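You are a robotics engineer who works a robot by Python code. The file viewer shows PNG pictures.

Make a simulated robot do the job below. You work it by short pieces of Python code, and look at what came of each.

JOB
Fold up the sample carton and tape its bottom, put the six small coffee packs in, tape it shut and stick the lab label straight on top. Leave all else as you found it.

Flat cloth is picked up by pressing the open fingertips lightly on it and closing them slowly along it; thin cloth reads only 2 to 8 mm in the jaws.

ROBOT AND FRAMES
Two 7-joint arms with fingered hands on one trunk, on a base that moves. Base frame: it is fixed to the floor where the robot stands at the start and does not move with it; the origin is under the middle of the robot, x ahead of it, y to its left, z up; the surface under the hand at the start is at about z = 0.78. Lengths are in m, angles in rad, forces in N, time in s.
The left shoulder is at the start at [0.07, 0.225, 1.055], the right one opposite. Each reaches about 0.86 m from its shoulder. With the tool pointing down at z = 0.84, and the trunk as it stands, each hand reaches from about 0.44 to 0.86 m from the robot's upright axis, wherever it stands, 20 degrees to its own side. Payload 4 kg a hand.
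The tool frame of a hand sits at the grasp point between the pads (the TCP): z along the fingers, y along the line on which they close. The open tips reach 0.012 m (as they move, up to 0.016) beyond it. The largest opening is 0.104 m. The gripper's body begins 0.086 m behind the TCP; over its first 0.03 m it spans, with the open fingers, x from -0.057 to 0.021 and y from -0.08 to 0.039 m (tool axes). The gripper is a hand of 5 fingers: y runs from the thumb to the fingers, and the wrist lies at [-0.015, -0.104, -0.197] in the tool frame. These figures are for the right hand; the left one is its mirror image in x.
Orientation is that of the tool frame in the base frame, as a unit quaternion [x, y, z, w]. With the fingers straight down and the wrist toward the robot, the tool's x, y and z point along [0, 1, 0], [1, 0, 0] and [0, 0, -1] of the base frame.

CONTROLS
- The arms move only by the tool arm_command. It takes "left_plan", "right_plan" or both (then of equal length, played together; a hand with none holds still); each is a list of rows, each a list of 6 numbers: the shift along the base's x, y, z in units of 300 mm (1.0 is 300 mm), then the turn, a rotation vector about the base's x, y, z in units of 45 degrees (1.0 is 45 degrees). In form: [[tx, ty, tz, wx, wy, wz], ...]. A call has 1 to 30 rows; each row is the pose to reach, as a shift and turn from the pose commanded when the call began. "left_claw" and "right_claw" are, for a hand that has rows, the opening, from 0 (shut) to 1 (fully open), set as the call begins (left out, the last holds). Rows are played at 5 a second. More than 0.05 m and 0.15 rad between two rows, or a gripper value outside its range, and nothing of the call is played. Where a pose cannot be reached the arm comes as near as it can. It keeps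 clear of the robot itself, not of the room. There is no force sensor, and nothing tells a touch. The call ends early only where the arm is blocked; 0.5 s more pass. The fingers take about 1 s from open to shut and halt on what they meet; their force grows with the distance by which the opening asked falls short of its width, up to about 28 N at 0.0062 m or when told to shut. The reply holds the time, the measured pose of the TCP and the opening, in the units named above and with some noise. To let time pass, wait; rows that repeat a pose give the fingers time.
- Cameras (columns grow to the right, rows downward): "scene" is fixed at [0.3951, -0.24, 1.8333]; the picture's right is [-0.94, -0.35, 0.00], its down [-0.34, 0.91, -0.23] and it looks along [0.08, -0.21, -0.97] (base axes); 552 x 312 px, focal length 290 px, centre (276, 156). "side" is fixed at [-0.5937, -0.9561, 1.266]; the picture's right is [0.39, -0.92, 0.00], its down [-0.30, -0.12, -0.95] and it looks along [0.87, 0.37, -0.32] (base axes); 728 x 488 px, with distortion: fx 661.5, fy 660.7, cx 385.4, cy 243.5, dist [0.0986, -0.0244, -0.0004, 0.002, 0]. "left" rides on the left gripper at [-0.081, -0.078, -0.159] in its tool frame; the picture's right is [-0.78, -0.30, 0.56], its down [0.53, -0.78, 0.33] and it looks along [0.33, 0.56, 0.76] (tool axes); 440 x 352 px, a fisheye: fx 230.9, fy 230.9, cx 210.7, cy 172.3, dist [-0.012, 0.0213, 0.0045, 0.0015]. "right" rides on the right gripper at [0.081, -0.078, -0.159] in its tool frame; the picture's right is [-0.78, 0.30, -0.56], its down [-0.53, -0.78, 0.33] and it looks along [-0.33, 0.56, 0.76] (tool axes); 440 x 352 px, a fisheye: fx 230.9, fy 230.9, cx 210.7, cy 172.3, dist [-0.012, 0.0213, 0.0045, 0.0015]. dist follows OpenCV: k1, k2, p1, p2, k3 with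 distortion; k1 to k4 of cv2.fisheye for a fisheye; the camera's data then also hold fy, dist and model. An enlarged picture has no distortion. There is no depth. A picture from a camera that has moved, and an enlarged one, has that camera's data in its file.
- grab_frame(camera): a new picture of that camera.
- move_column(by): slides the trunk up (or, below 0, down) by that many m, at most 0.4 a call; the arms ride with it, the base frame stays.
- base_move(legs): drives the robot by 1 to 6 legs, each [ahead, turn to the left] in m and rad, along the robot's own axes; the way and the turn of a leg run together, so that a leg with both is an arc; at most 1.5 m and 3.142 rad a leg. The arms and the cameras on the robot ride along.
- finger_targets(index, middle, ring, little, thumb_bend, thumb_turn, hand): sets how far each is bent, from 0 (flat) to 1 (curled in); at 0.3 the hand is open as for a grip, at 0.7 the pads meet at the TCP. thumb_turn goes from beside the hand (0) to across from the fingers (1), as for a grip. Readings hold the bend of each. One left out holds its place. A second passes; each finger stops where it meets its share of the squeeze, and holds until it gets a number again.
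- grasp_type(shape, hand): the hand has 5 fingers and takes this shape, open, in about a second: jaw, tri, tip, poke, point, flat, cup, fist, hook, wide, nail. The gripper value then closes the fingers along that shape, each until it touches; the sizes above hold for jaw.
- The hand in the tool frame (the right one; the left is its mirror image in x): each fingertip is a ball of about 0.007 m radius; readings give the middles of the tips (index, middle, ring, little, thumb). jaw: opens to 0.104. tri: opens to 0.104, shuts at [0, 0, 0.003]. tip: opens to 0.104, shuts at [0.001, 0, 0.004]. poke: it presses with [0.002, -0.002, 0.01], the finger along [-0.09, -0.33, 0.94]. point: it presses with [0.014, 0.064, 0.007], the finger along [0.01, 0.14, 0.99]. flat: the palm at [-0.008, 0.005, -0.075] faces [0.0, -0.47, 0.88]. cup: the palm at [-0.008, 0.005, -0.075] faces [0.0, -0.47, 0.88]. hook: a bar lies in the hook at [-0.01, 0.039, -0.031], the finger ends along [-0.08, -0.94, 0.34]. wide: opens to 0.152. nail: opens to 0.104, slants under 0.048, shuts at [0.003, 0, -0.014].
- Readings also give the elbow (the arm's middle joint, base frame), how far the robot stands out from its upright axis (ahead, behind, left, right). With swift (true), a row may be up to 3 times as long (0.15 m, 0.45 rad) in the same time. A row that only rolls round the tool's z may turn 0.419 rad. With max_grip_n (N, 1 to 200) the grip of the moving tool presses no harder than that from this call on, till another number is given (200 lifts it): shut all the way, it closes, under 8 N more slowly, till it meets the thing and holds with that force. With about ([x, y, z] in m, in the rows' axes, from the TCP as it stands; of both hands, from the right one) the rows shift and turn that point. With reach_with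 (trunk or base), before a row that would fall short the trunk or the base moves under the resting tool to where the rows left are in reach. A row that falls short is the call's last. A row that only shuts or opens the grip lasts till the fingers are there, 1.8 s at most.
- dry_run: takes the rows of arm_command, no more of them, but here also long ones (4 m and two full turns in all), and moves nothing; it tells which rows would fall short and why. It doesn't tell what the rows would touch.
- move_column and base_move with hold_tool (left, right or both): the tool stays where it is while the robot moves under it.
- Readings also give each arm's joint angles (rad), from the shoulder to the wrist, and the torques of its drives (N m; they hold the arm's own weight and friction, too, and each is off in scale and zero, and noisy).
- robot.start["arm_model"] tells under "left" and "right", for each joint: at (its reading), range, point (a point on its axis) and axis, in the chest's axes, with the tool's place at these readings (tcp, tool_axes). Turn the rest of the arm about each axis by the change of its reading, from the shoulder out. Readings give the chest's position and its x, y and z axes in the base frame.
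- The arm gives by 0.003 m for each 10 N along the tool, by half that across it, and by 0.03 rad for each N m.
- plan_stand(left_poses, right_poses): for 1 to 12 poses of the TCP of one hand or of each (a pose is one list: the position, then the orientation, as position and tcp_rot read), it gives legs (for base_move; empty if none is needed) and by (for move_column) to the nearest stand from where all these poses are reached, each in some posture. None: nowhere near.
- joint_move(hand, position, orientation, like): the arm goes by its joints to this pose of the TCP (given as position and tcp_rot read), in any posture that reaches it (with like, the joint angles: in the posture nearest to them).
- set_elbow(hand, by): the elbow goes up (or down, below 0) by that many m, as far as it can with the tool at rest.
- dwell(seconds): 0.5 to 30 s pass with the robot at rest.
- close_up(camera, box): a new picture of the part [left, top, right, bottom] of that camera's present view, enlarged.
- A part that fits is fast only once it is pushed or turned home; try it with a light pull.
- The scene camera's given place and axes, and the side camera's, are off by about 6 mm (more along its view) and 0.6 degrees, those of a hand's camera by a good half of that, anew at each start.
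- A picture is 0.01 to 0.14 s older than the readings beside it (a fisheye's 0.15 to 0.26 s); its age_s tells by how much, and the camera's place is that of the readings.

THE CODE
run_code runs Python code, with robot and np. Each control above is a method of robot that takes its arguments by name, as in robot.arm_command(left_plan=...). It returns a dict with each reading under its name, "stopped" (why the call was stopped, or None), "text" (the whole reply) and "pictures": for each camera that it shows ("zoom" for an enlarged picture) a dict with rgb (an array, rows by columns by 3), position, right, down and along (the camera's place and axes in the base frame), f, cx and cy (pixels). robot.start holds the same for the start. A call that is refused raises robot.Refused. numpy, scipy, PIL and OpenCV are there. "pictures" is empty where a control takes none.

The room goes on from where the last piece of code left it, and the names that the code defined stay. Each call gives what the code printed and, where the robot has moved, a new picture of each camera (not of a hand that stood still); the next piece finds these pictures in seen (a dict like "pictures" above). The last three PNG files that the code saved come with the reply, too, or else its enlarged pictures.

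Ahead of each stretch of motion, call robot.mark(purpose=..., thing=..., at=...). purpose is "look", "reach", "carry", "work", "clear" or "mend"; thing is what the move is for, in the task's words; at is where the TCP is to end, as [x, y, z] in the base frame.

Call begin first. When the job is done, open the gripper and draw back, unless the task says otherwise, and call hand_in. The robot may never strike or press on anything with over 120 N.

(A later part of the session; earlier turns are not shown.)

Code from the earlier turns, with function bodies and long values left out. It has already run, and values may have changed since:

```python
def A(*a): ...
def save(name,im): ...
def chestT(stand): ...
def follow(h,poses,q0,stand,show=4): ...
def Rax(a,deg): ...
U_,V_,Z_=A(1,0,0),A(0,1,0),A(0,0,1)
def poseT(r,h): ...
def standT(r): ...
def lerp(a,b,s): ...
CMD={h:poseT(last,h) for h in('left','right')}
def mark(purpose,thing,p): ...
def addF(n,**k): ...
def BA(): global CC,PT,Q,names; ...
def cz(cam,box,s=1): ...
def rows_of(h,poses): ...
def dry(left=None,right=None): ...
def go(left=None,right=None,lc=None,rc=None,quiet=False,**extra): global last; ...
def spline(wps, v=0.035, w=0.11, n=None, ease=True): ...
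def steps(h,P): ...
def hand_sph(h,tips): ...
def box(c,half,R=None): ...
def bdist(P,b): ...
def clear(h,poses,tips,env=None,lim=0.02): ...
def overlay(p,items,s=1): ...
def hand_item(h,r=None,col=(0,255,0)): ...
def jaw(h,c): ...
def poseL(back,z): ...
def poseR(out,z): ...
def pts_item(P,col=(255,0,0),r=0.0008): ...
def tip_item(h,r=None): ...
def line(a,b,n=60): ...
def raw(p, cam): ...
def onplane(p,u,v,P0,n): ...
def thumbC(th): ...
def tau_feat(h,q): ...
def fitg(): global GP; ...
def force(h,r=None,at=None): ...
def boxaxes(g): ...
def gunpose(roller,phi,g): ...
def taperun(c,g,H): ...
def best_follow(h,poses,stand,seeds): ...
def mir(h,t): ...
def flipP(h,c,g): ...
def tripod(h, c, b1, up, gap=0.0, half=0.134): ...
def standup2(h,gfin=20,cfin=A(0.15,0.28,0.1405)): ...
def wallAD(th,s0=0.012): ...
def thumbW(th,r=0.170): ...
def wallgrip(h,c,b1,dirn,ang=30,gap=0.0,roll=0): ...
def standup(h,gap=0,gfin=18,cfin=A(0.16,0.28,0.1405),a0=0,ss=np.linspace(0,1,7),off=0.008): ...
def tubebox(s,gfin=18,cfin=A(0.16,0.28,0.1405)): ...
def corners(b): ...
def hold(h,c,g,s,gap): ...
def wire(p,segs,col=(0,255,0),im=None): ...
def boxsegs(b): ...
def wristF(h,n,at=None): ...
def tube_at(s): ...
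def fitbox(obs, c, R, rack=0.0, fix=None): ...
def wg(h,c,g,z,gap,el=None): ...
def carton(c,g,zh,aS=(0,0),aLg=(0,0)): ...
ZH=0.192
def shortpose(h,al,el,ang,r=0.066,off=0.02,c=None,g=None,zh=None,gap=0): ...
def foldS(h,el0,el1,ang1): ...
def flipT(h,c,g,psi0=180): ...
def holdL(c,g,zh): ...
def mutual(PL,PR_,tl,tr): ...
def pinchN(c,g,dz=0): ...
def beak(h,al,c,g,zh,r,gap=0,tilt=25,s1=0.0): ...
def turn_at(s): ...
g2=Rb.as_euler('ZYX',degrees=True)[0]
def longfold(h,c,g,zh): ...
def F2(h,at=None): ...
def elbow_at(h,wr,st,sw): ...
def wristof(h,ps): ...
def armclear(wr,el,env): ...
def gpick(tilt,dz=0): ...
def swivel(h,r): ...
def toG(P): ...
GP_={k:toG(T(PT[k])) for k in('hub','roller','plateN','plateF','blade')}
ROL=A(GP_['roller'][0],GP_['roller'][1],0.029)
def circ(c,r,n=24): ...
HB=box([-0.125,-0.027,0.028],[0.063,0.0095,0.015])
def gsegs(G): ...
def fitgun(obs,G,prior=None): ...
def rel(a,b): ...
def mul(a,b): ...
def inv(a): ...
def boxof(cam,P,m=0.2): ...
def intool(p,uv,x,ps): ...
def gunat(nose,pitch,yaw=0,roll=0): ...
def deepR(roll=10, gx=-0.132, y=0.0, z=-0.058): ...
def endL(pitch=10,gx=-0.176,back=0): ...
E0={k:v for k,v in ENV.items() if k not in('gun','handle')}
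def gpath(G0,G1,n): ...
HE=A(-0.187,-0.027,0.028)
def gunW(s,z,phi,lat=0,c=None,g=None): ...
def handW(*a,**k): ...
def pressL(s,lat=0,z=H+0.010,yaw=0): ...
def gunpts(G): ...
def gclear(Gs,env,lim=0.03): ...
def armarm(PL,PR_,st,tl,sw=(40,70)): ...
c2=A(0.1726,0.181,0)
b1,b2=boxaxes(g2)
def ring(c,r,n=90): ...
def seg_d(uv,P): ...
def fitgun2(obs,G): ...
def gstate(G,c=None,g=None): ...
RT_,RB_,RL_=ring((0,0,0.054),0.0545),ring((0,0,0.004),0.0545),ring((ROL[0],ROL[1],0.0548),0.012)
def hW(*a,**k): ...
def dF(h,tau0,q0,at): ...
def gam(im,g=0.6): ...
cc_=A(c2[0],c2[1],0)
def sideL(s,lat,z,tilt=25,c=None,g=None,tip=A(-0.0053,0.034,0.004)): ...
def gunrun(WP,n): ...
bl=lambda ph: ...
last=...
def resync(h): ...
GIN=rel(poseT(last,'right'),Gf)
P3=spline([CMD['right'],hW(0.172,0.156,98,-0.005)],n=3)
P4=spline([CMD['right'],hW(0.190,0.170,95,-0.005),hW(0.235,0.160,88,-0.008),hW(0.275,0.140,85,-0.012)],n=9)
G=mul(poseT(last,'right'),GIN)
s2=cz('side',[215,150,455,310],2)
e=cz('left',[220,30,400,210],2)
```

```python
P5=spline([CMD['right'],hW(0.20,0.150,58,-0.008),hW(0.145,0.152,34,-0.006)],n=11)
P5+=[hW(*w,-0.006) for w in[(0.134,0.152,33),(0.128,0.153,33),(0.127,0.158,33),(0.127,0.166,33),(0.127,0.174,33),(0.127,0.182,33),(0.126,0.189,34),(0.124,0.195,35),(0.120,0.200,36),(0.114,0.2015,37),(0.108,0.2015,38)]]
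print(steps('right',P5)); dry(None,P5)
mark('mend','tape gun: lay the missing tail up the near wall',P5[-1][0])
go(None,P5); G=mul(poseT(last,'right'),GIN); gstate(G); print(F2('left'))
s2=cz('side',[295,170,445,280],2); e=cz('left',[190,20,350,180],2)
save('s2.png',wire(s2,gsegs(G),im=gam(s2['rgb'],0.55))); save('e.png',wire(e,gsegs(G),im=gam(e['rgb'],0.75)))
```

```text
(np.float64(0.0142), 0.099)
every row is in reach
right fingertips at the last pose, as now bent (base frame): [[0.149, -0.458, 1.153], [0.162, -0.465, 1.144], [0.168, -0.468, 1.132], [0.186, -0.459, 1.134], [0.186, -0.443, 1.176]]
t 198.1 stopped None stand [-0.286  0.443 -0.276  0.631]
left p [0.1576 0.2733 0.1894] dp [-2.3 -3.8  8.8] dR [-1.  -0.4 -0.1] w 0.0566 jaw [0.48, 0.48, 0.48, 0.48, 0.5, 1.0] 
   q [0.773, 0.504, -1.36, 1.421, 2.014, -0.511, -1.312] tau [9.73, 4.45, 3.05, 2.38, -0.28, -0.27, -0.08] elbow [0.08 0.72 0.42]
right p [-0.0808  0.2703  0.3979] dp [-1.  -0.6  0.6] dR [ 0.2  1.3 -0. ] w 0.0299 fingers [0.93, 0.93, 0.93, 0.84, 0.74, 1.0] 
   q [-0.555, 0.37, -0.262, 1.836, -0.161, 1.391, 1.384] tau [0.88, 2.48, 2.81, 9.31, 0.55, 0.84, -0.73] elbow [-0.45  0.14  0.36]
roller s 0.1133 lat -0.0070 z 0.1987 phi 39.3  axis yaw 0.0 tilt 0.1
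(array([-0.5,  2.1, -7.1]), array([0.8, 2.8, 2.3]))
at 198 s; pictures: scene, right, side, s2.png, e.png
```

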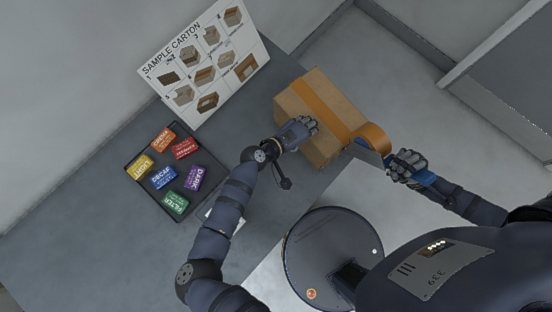

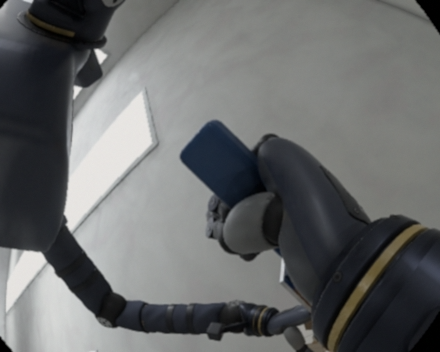

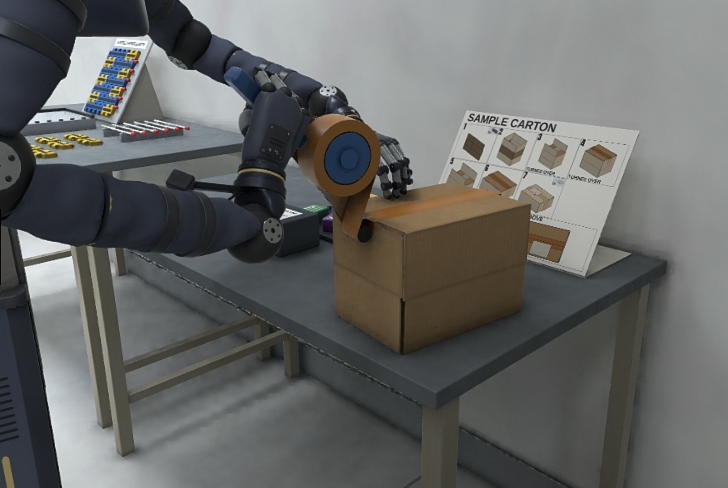

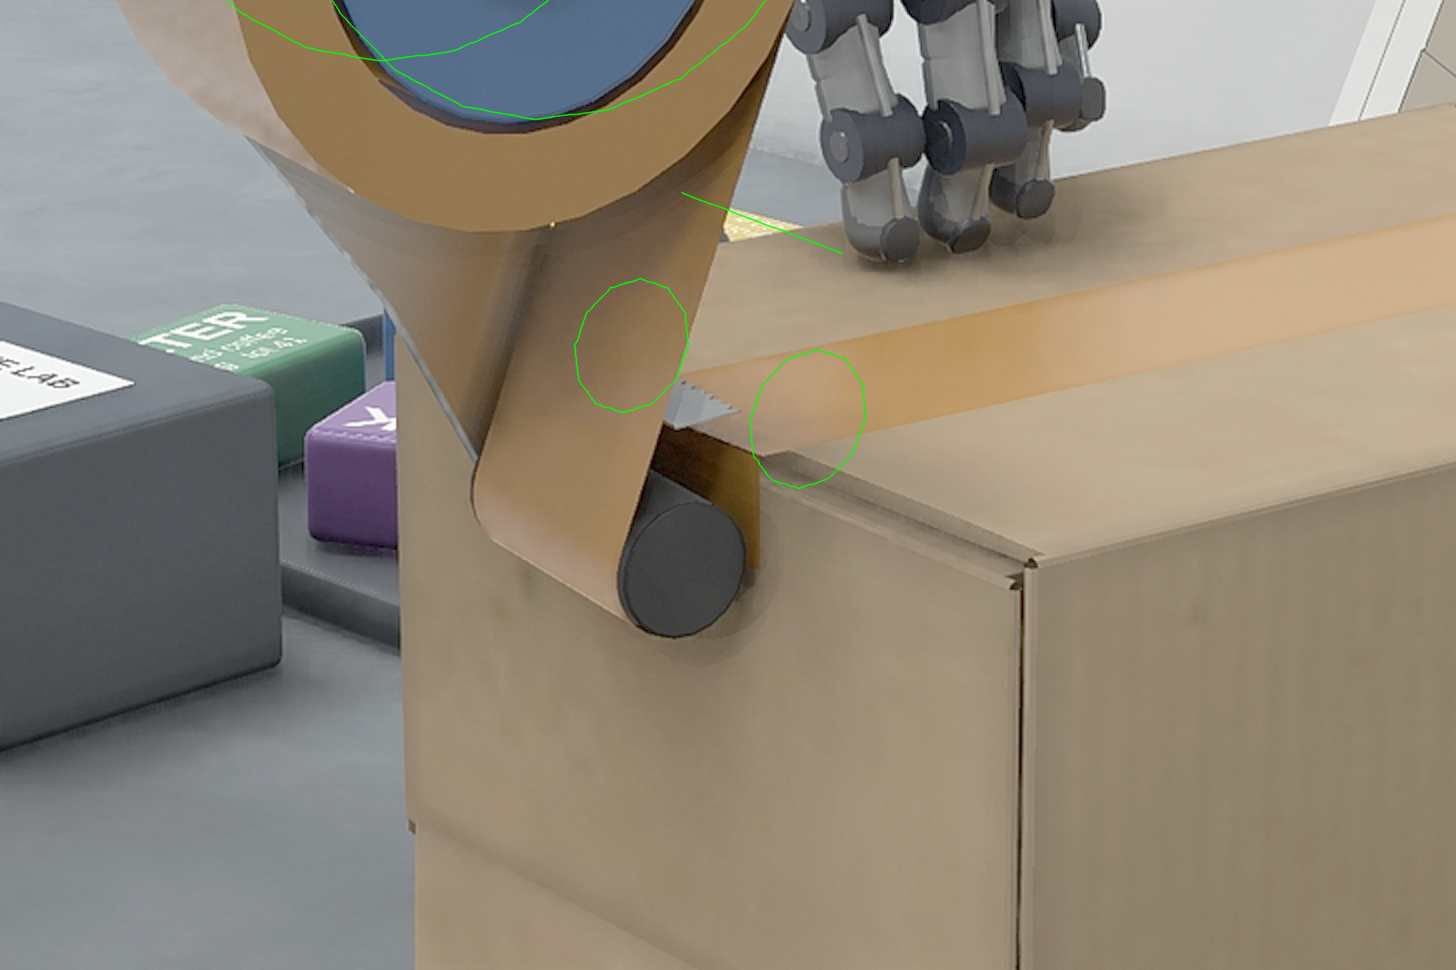

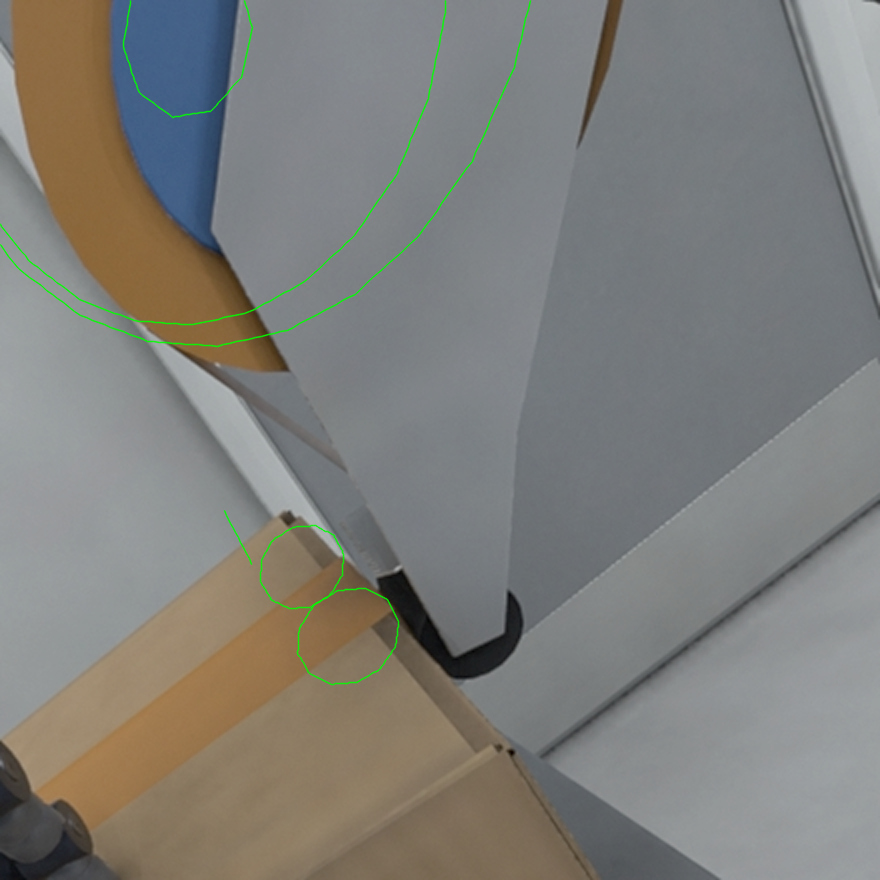

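```python
obs=[(s2,(685,569),GP_['roller']),(s2,(740,411),GP_['blade']),(s2,(490,231),RT_),(s2,(243,30),RT_),(e,(470,628),A(ROL[0],ROL[1],0.0045)),(e,(212,232),A(0.0288,0.0171,0))]
Gf=fitgun2(obs,G); gstate(Gf); GIN=rel(poseT(last,'right'),Gf); g0=mul(CMD['right'],GIN); gstate(g0)
r0=g0[0]+g0[1].apply(ROL)-cc_; s0,z0,l0=r0@b1,r0[2],r0@b2; X_=g0[1].apply([1,0,0]); ph0=np.degrees(np.arctan2(-X_[2],-X_@b1))
wp=[(s0+0.001,z0-0.005,ph0-3),(s0+0.002,z0-0.012,ph0-6),(s0+0.003,z0-0.020,ph0-8),(s0+0.003,z0-0.028,ph0-8),(s0+0.003,z0-0.036,ph0-8),(s0+0.003,z0-0.041,ph0-8)]
P6=[hW(*w,l0) for w in wp]; print(steps('right',P6))
mark('work','tape gun: roll the tail down the near wall',P6[-1][0])
go(None,P6); G=mul(poseT(last,'right'),GIN); gstate(G); print(F2('left'))
s2=cz('side',[295,180,445,290],2); e=cz('left',[190,20,350,180],2)
save('s2.png',wire(s2,gsegs(G),im=gam(s2['rgb'],0.55))); save('e.png',wire(e,gsegs(G),im=gam(e['rgb'],0.75)))
```

```text
shift mm [-0.5  1.  -1.3] rot deg [ 0.7  8.  -0.7] res mm [ 0.8  0.6  0.1 -0.3 -0.1  0.1  2.3  0.1 -1.4 -0.4]
roller s 0.1393 lat -0.0099 z 0.1772 phi 47.3  axis yaw 0.7 tilt 0.7
roller s 0.1335 lat -0.0089 z 0.1794 phi 46.0  axis yaw 0.7 tilt 0.7
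(np.float64(0.0189), 0.055)
t 199.7 stopped None stand [-0.286  0.442 -0.276  0.631]
left p [0.158  0.2732 0.1894] dp [-1.9 -3.9  8.8] dR [-1.  -0.3  0.1] w 0.0566 jaw [0.48, 0.48, 0.48, 0.48, 0.5, 1.0] 
   q [0.773, 0.504, -1.36, 1.421, 2.014, -0.511, -1.311] tau [10.26, 4.11, 2.65, 2.21, -0.23, -0.27, -0.08] elbow [0.08 0.72 0.42]
right p [-0.1137  0.2716  0.3363] dp [-0.8 -0.6 -0.4] dR [-0.   0.8 -0.2] w 0.0299 fingers [0.93, 0.93, 0.93, 0.84, 0.74, 1.0] 
   q [-0.469, 0.316, -0.288, 1.543, -0.216, 1.728, 1.3] tau [1.18, 2.35, 1.48, 7.63, 0.51, 0.83, -0.49] elbow [-0.43  0.15  0.34]
roller s 0.1402 lat -0.0108 z 0.1360 phi 38.8  axis yaw 0.2 tilt 0.2
(array([-0.6,  1.7, -7.3]), array([0.8, 2.8, 2.3]))
at 200 s; pictures: scene, right, side, s2.png, e.png
```

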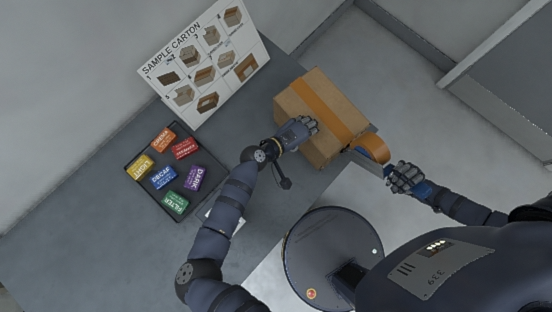

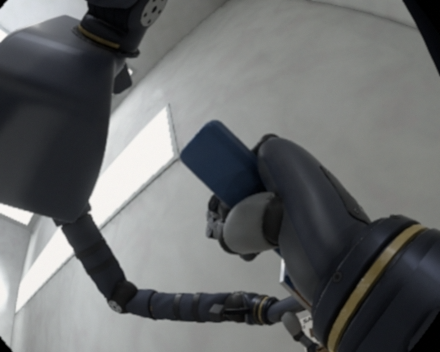

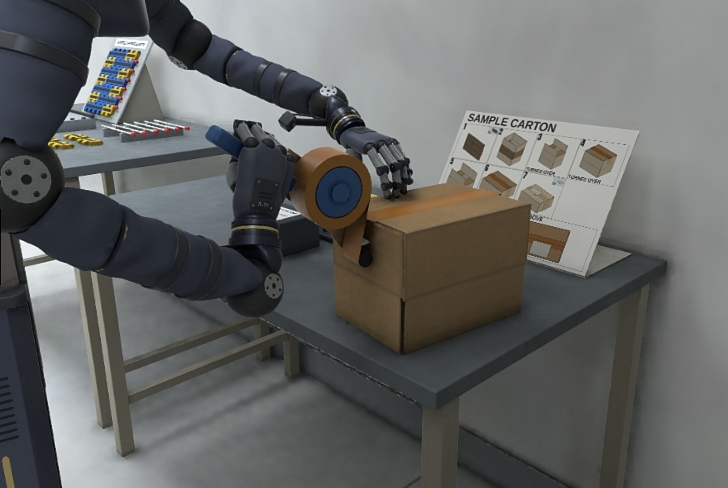

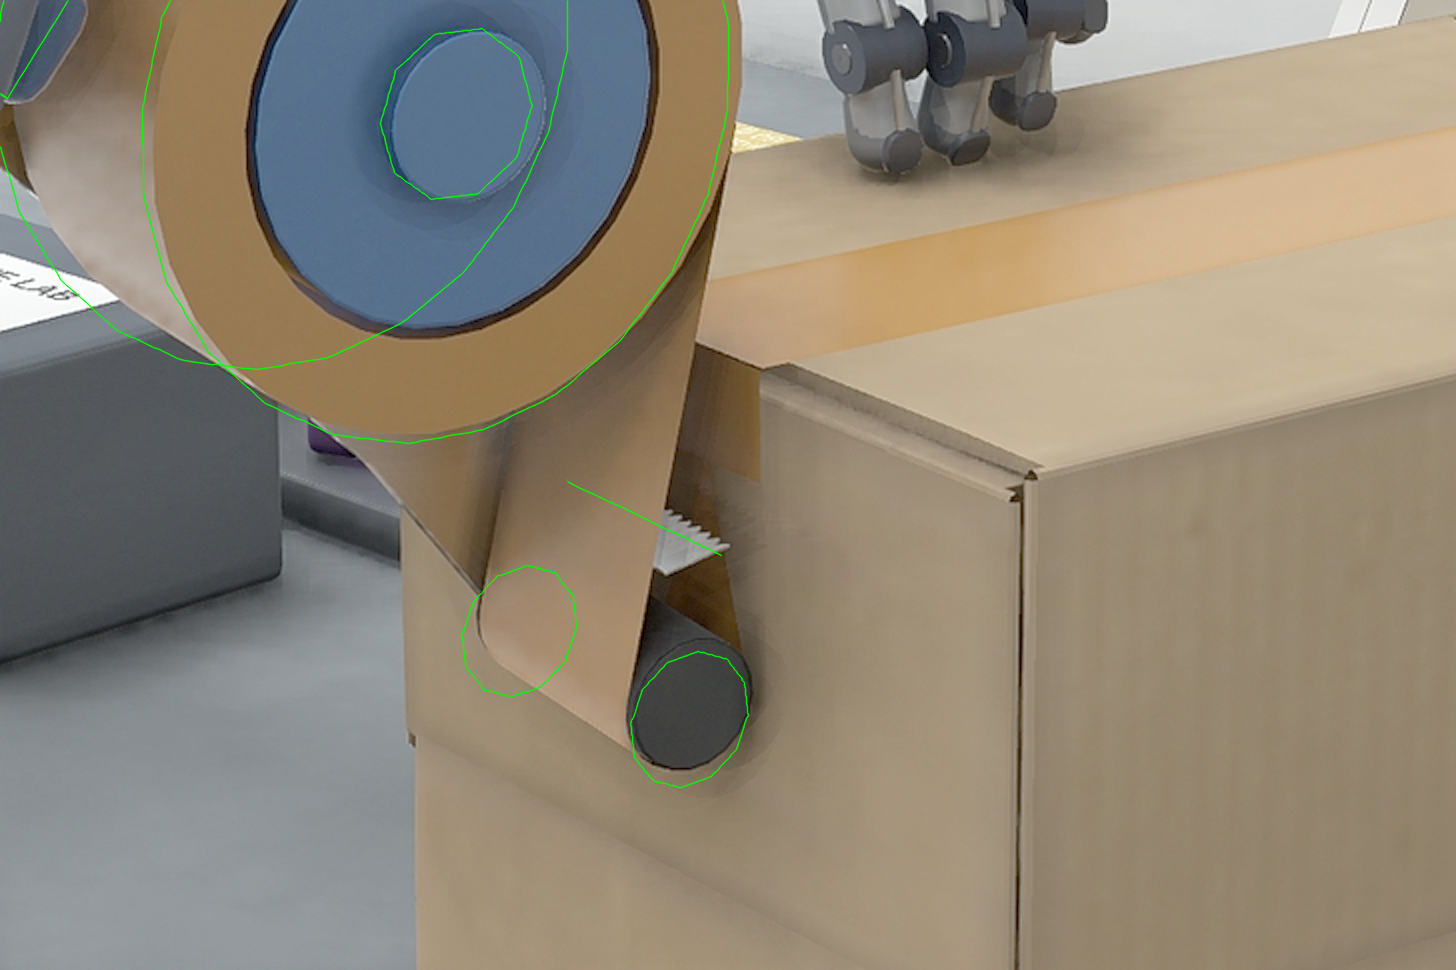

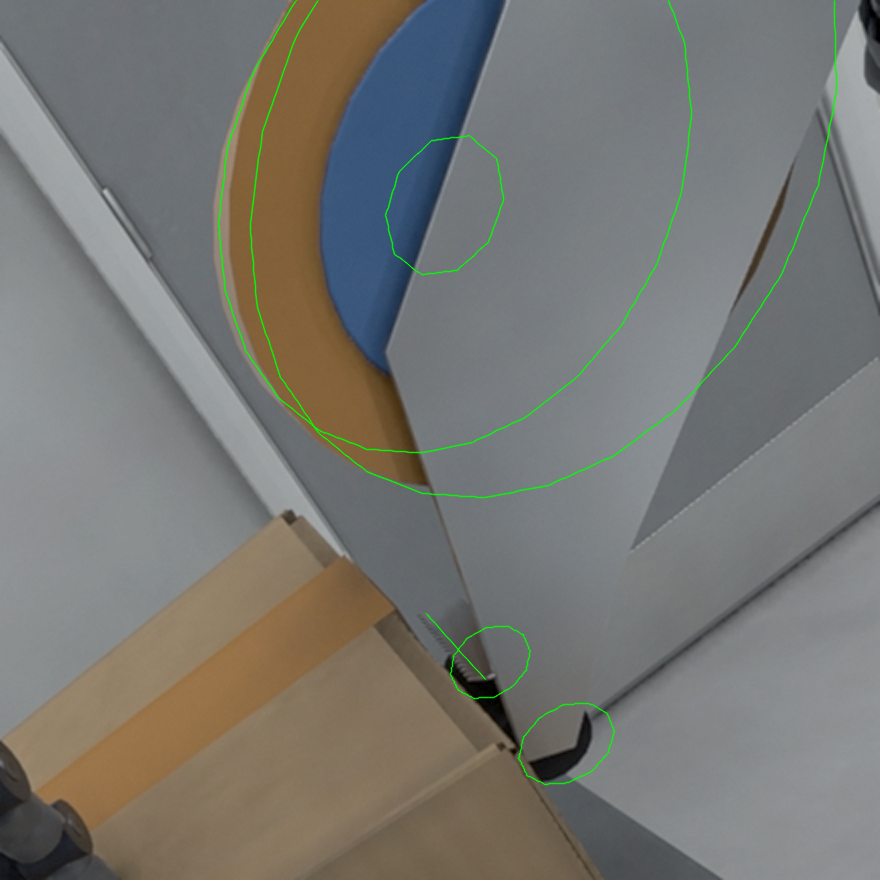

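```python
wp=[(0.137,0.140,44),(0.137,0.142,50),(0.138,0.144,56),(0.140,0.145,61),(0.141,0.145,64),(0.141,0.142,64),(0.150,0.144,62),(0.166,0.156,58),(0.176,0.178,54)]
P7=[hW(*w,-0.007) for w in wp]; print(steps('right',P7))
mark('work','tape gun: cut the tape with the blade',P7[-1][0])
go(None,P7); G=mul(poseT(last,'right'),GIN); gstate(G); print(F2('left'))
s2=cz('side',[265,140,475,280],2); e=cz('left',[190,20,350,180],2); a=cz('scene',[300,90,420,190],2)
save('s2.png',wire(s2,gsegs(G),im=gam(s2['rgb'],0.55))); save('e.png',wire(e,gsegs(G),im=gam(e['rgb'],0.75))); save('a.png',wire(a,gsegs(G)+[(A(0,0,0),A(0,0.6,0))],im=gam(a['rgb'],0.75)))
```

```text
(np.float64(0.0337), 0.105)
t 202.0 stopped None stand [-0.286  0.443 -0.276  0.631]
left p [0.158  0.2734 0.1895] dp [-1.9 -3.7  8.9] dR [-1.  -0.3 -0.1] w 0.0565 jaw [0.48, 0.48, 0.48, 0.48, 0.5, 1.0] 
   q [0.771, 0.504, -1.358, 1.421, 2.016, -0.511, -1.314] tau [9.8, 4.45, 2.59, 1.98, -0.38, -0.17, -0.06] elbow [0.08 0.72 0.42]
right p [-0.0905  0.2699  0.4133] dp [ 0.9 -0.6  0.7] dR [-0.1  0.2 -0.2] w 0.0299 fingers [0.93, 0.93, 0.93, 0.84, 0.74, 1.0] 
   q [-0.668, 0.405, -0.237, 1.958, -0.133, 1.276, 1.422] tau [-0.96, 3.24, 1.24, 8.51, 0.47, 1.04, -0.15] elbow [-0.48  0.13  0.38]
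roller s 0.1758 lat -0.0083 z 0.1785 phi 54.1  axis yaw 0.2 tilt 0.1
(array([-0.1,  1.4, -8.2]), array([0.8, 2.8, 2.3]))
at 202 s; pictures: scene, right, side, s2.png, e.png, a.png
```

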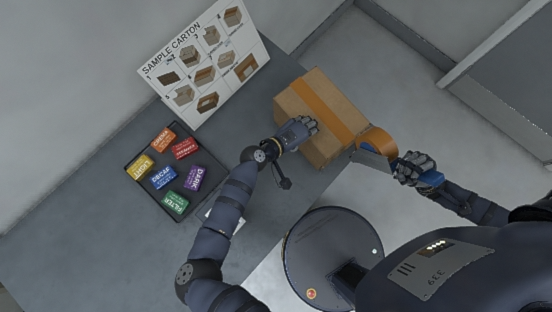

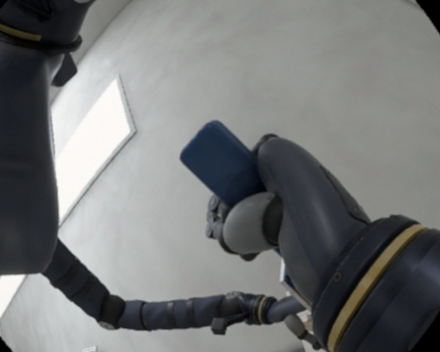

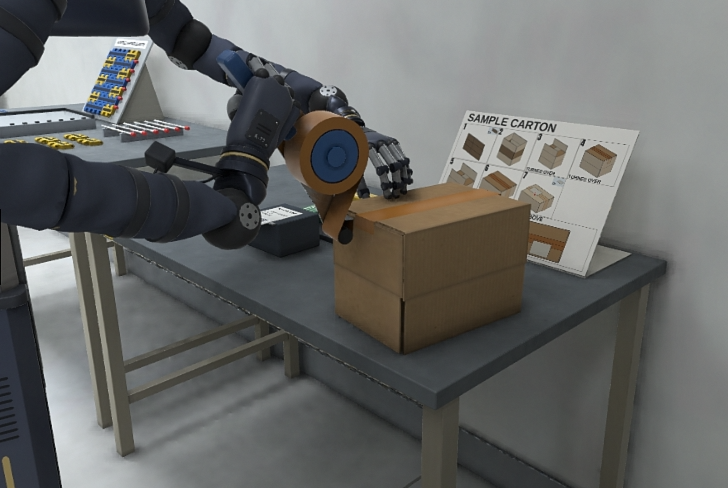

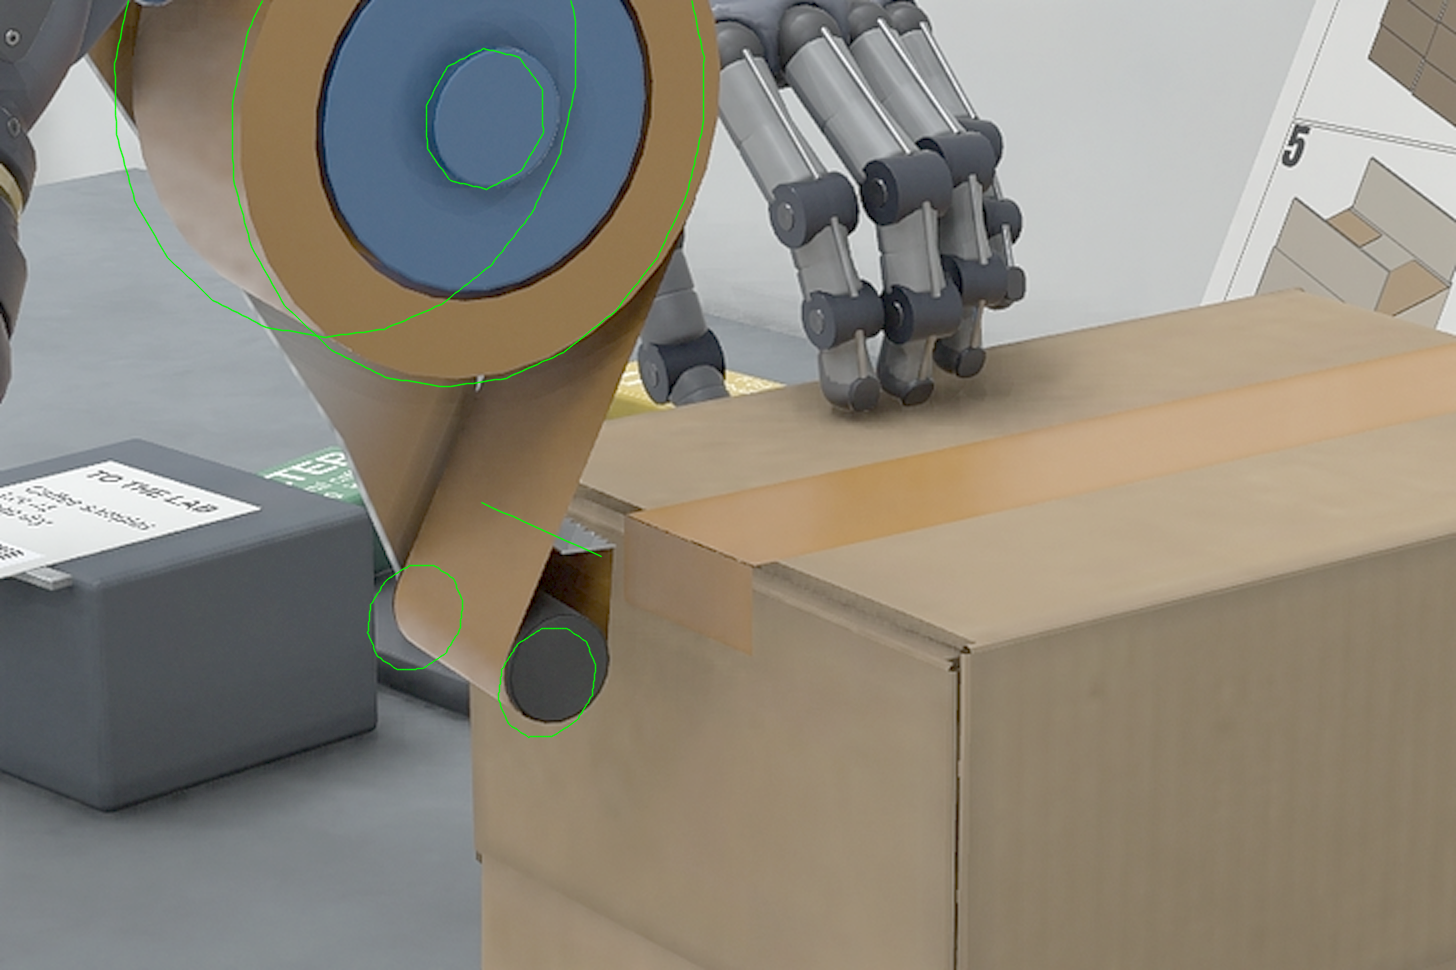

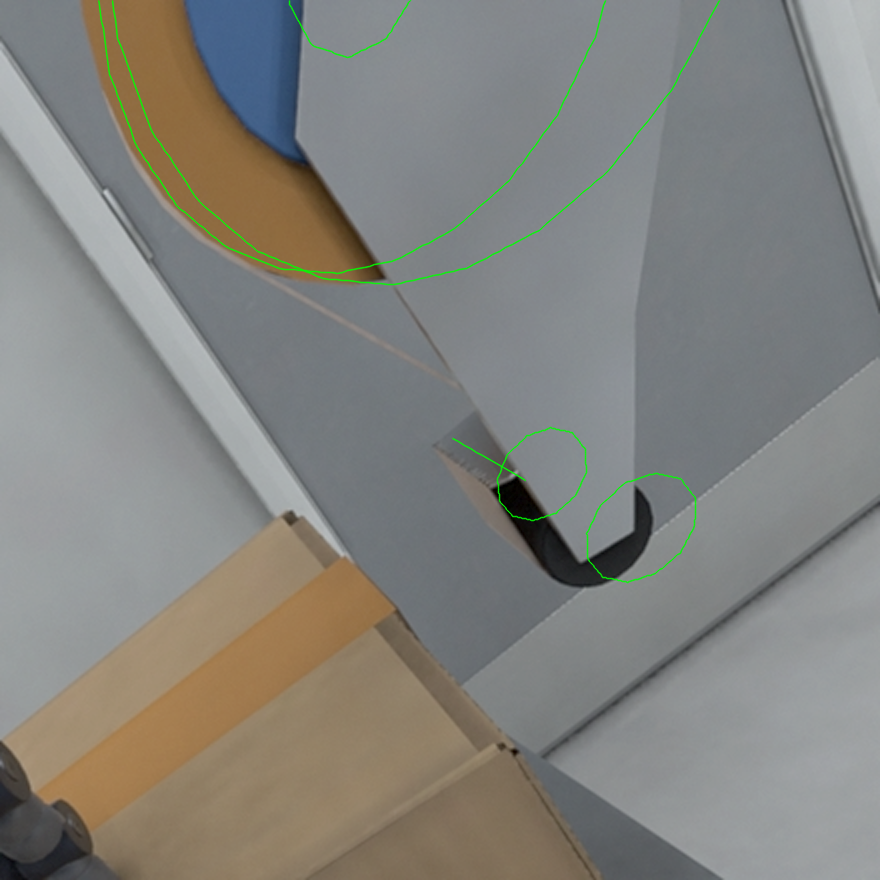

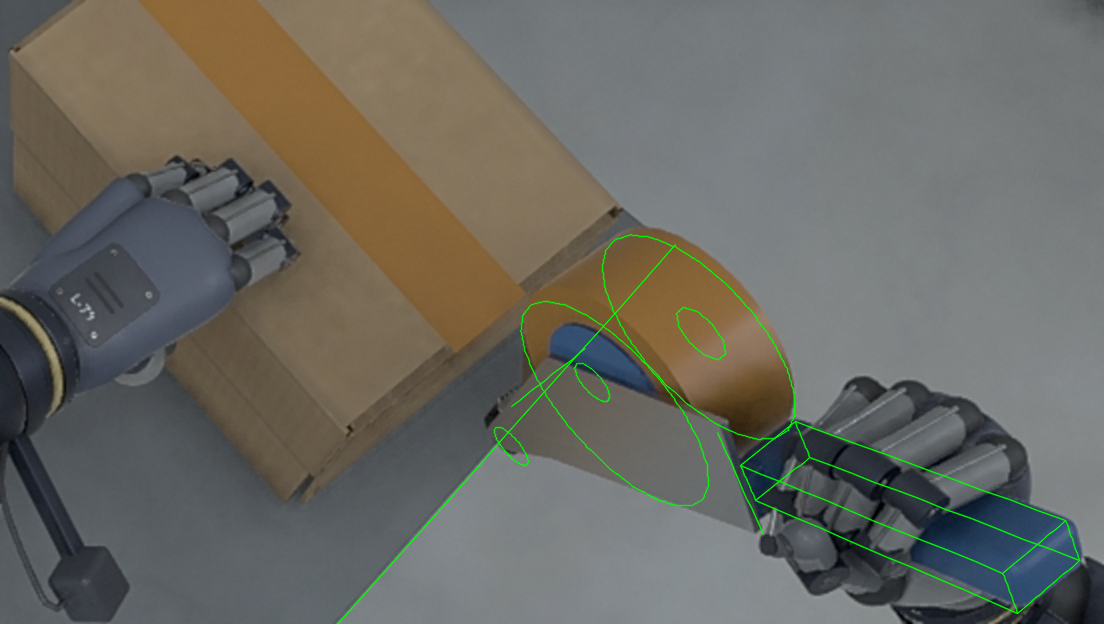

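```python
obs=[(s2,(560,668),GP_['roller']),(s2,(612,549),GP_['blade']),(s2,(460,380),RT_),(s2,(240,130),RT_),(s2,(718,60),RT_),(e,(595,531),A(ROL[0],ROL[1],0.0045)),(e,(296,140),A(0.0288,0.0171,0)),(a,(758,531),GP_['plateN']),(a,(729,423),GP_['plateF'])]
Gf=fitgun2(obs,G); gstate(Gf); GIN=rel(poseT(last,'right'),Gf); print(GIN[0],GIN[1].as_matrix().round(2),'handle',GIN[0]+GIN[1].apply(HB[0]))
def park(dz=0,pitch=0,u=0.054,v=0.44,yaw=-5): 
    R=Rax(Z_,yaw)*Rax(A(0,1,0),pitch); return (A(u,v,dz),R)
st=standT(last); CEn=carton(c2-b1*0.011-b2*0.005,g2-1.5,ZH,(90,90),(90,90))
Ga=mul(CMD['right'],GIN); Gp=park(0.03,4)
def gmid(t,roller): R=lerp(Ga,Gp,t)[1]; return (roller-R.apply(ROL),R)
PR_=spline([CMD['right']]+[mul(g,inv(GIN)) for g in[gmid(0.2,A(0.02,0.25,0.215)),gmid(0.55,A(0.085,0.345,0.20)),gmid(0.85,A(0.14,0.375,0.11)),Gp]],n=19)
p,R=CMD['left']; wl=(A(0.22,0.52,0.27),Rax(Z_,-10)*R)
PL=spline([CMD['left'],(p+A(0.0,0.02,0.04),R),wl],n=10)
print(steps('right',PR_),steps('left',PL)); gclear([mul(p,GIN) for p in PR_],{**E0,**CEn}); clear('right',PR_+[mul(park(),inv(GIN))],last['right_fingertips'],{**E0,**CEn}); clear('left',PL,jaw('left',0.55),{**E0,**CEn}); mutual(PL,PR_,jaw('left',0.55),last['right_fingertips'])
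CL,RL,_=hand_sph('left',jaw('left',0.55)); print('gun-left',min(round(float((np.linalg.norm((PL[min(i,9)][0]+PL[min(i,9)][1].apply(CL))[:,None]-gunpts(mul(PR_[i],GIN))[None],axis=2)-RL[:,None]).min()),3) for i in range(19)))
dry(PL,PR_+[mul(park(),inv(GIN))]); follow('right',PR_+[mul(park(),inv(GIN))],np.array(last['right_joint angles']),st,show=4)
c_,Rc=chestT(st); print(np.array([Rc.T@(mul(p,GIN)[0]+mul(p,GIN)[1].apply(HE)-c_) for p in PR_[::3]]).round(2))
```

```text
shift mm [-0.5 -0.4 -0.6] rot deg [ 1.7 -1.8 -3.1] res mm [ 0.2  0.9  0.8 -0.5  0.4  1.3  0.9  1.6  0.4 -1.3 -3.   0.7 -0.2 -2.3  0.1]
roller s 0.1708 lat -0.0077 z 0.1809 phi 52.6  axis yaw 3.3 tilt -1.9
[-0.1352 -0.0272 -0.0443] [[-0.94 -0.33  0.03]
 [-0.29  0.87  0.41]
 [-0.16  0.38 -0.91]] handle [-0.0076 -0.0029 -0.0604]
(np.float64(0.0399), 0.123) (np.float64(0.0355), 0.025)
gun clearance {'wallL': (0.0296, 7), 'flapL': (0.0296, 7), 'wallF': (0.0295, 7), 'flapF': (0.0295, 7), 'table': (0.0268, 18)}
right clearance {}
left clearance {('flapL', 'f0'): (0.0125, 0), ('flapL', 'f1'): (0.0148, 0), ('flapF', 'f0'): (0.0125, 0), ('flapF', 'f1'): (0.0122, 0), ('flapF', 'f2'): (0.0156, 0)}
hand to hand (0.227, 1)
gun-left 0.103
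every row is in reach
left fingertips at the last pose, as now bent (base frame): [[0.525, -0.344, 1.065], [0.537, -0.356, 1.065], [0.55, -0.365, 1.068], [0.564, -0.373, 1.081], [0.573, -0.299, 1.036]]
right fingertips at the last pose, as now bent (base frame): [[0.235, -0.298, 0.791], [0.251, -0.303, 0.791], [0.261, -0.312, 0.791], [0.269, -0.309, 0.772], [0.25, -0.269, 0.76]]
right 0 err 0.0000 [-0.65  0.44 -0.28  1.97 -0.17  1.27  1.38] mrg 0.50 elbow [-0.48  0.12  0.38] wrist [-0.2   0.17  0.26]
right 4 err 0.0000 [-0.51  0.56 -0.52  2.07 -0.41  1.07  1.27] mrg 0.44 elbow [-0.45  0.08  0.37] wrist [-0.17  0.2   0.29]
right 8 err 0.0000 [-0.16  0.52 -0.91  1.95 -0.81  0.85  1.34] mrg 0.57 elbow [-0.35  0.07  0.34] wrist [-0.12  0.26  0.28]
right 12 err 0.0000 [ 0.13  0.46 -1.14  1.64 -1.09  0.87  1.4 ] mrg 0.86 elbow [-0.27  0.07  0.33] wrist [-0.06  0.27  0.23]
right 16 err 0.0000 [ 0.28  0.32 -1.29  1.29 -1.29  0.91  1.35] mrg 0.72 elbow [-0.21  0.1   0.33] wrist [-0.03  0.29  0.17]
right 19 err 0.0000 [ 0.28  0.21 -1.3   0.98 -1.31  0.91  1.11] mrg 0.61 elbow [-0.2   0.13  0.32] wrist [-0.03  0.28  0.11]
[[ 0.18 -0.15 -0.2 ]
 [ 0.16 -0.09 -0.19]
 [ 0.14 -0.01 -0.22]
 [ 0.13  0.05 -0.3 ]
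 [ 0.13  0.05 -0.4 ]
 [ 0.14  0.05 -0.5 ]
 [ 0.15  0.03 -0.56]]
at 202 s; pictures: scene, side
```

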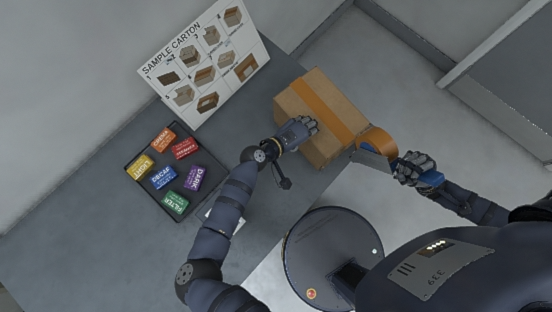

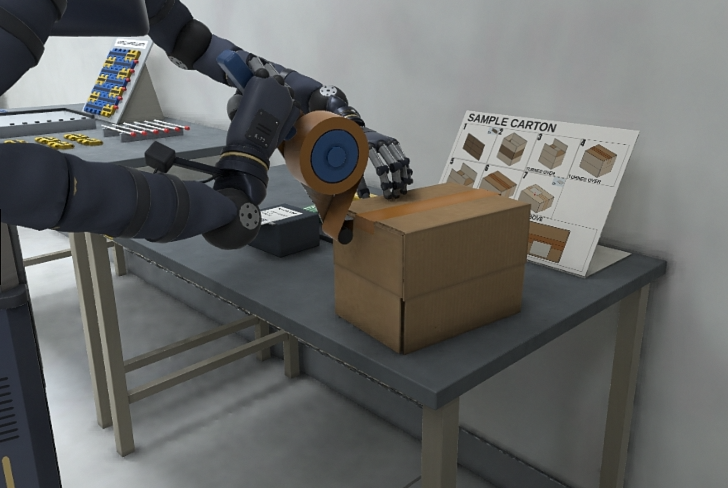

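```python
mark('carry','tape gun: park it at the table edge',mul(park(),inv(GIN))[0])
go(PL,PR_); G=mul(poseT(last,'right'),GIN)
edge=[(A(0,0.2,0),A(0,0.7,0))]
s2=cz('side',[140,220,350,360],2); e=cz('left',[230,150,420,340],2); a=cz('scene',[240,150,350,250],2)
save('s2.png',wire(s2,gsegs(G)+edge,im=gam(s2['rgb'],0.6))); save('e.png',wire(e,gsegs(G)+edge,im=gam(e['rgb'],0.75))); save('a.png',wire(a,gsegs(G)+edge,im=gam(a['rgb'],0.75))); print(last['right_fingertips'])
```

```text
t 206.3 stopped None stand [-0.286  0.442 -0.276  0.631]
left p [0.2167 0.5173 0.2716] dp [-3.3 -2.7  1.6] dR [-0.1 -0.1 -0.4] w 0.0561 jaw [0.48, 0.48, 0.48, 0.48, 0.5, 1.0] 
   q [0.799, 1.004, -1.155, 1.468, 2.361, -1.117, -1.674] tau [12.43, 8.31, 6.86, 2.18, 0.95, -0.02, -0.07] elbow [0.05 0.86 0.5 ]
right p [-0.0887  0.4477  0.0135] dp [ 1.  -0.6 -0.8] dR [-0.1  0.3  0.1] w 0.0301 fingers [0.93, 0.93, 0.92, 0.84, 0.74, 1.0] 
   q [0.192, 0.244, -1.1, 1.162, -1.539, 1.056, 1.333] tau [5.16, -4.25, 2.54, 7.83, 1.1, 0.23, -0.45] elbow [-0.23  0.13  0.31]
[[0.0053, -0.0104, -0.0451], [-0.0125, -0.0127, -0.0457], [-0.0237, -0.0201, -0.0478], [-0.0306, -0.0244, -0.0311], [-0.0068, 0.0032, -0.003]]
at 206 s; pictures: scene, right, left, side, s2.png, e.png, a.png
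```

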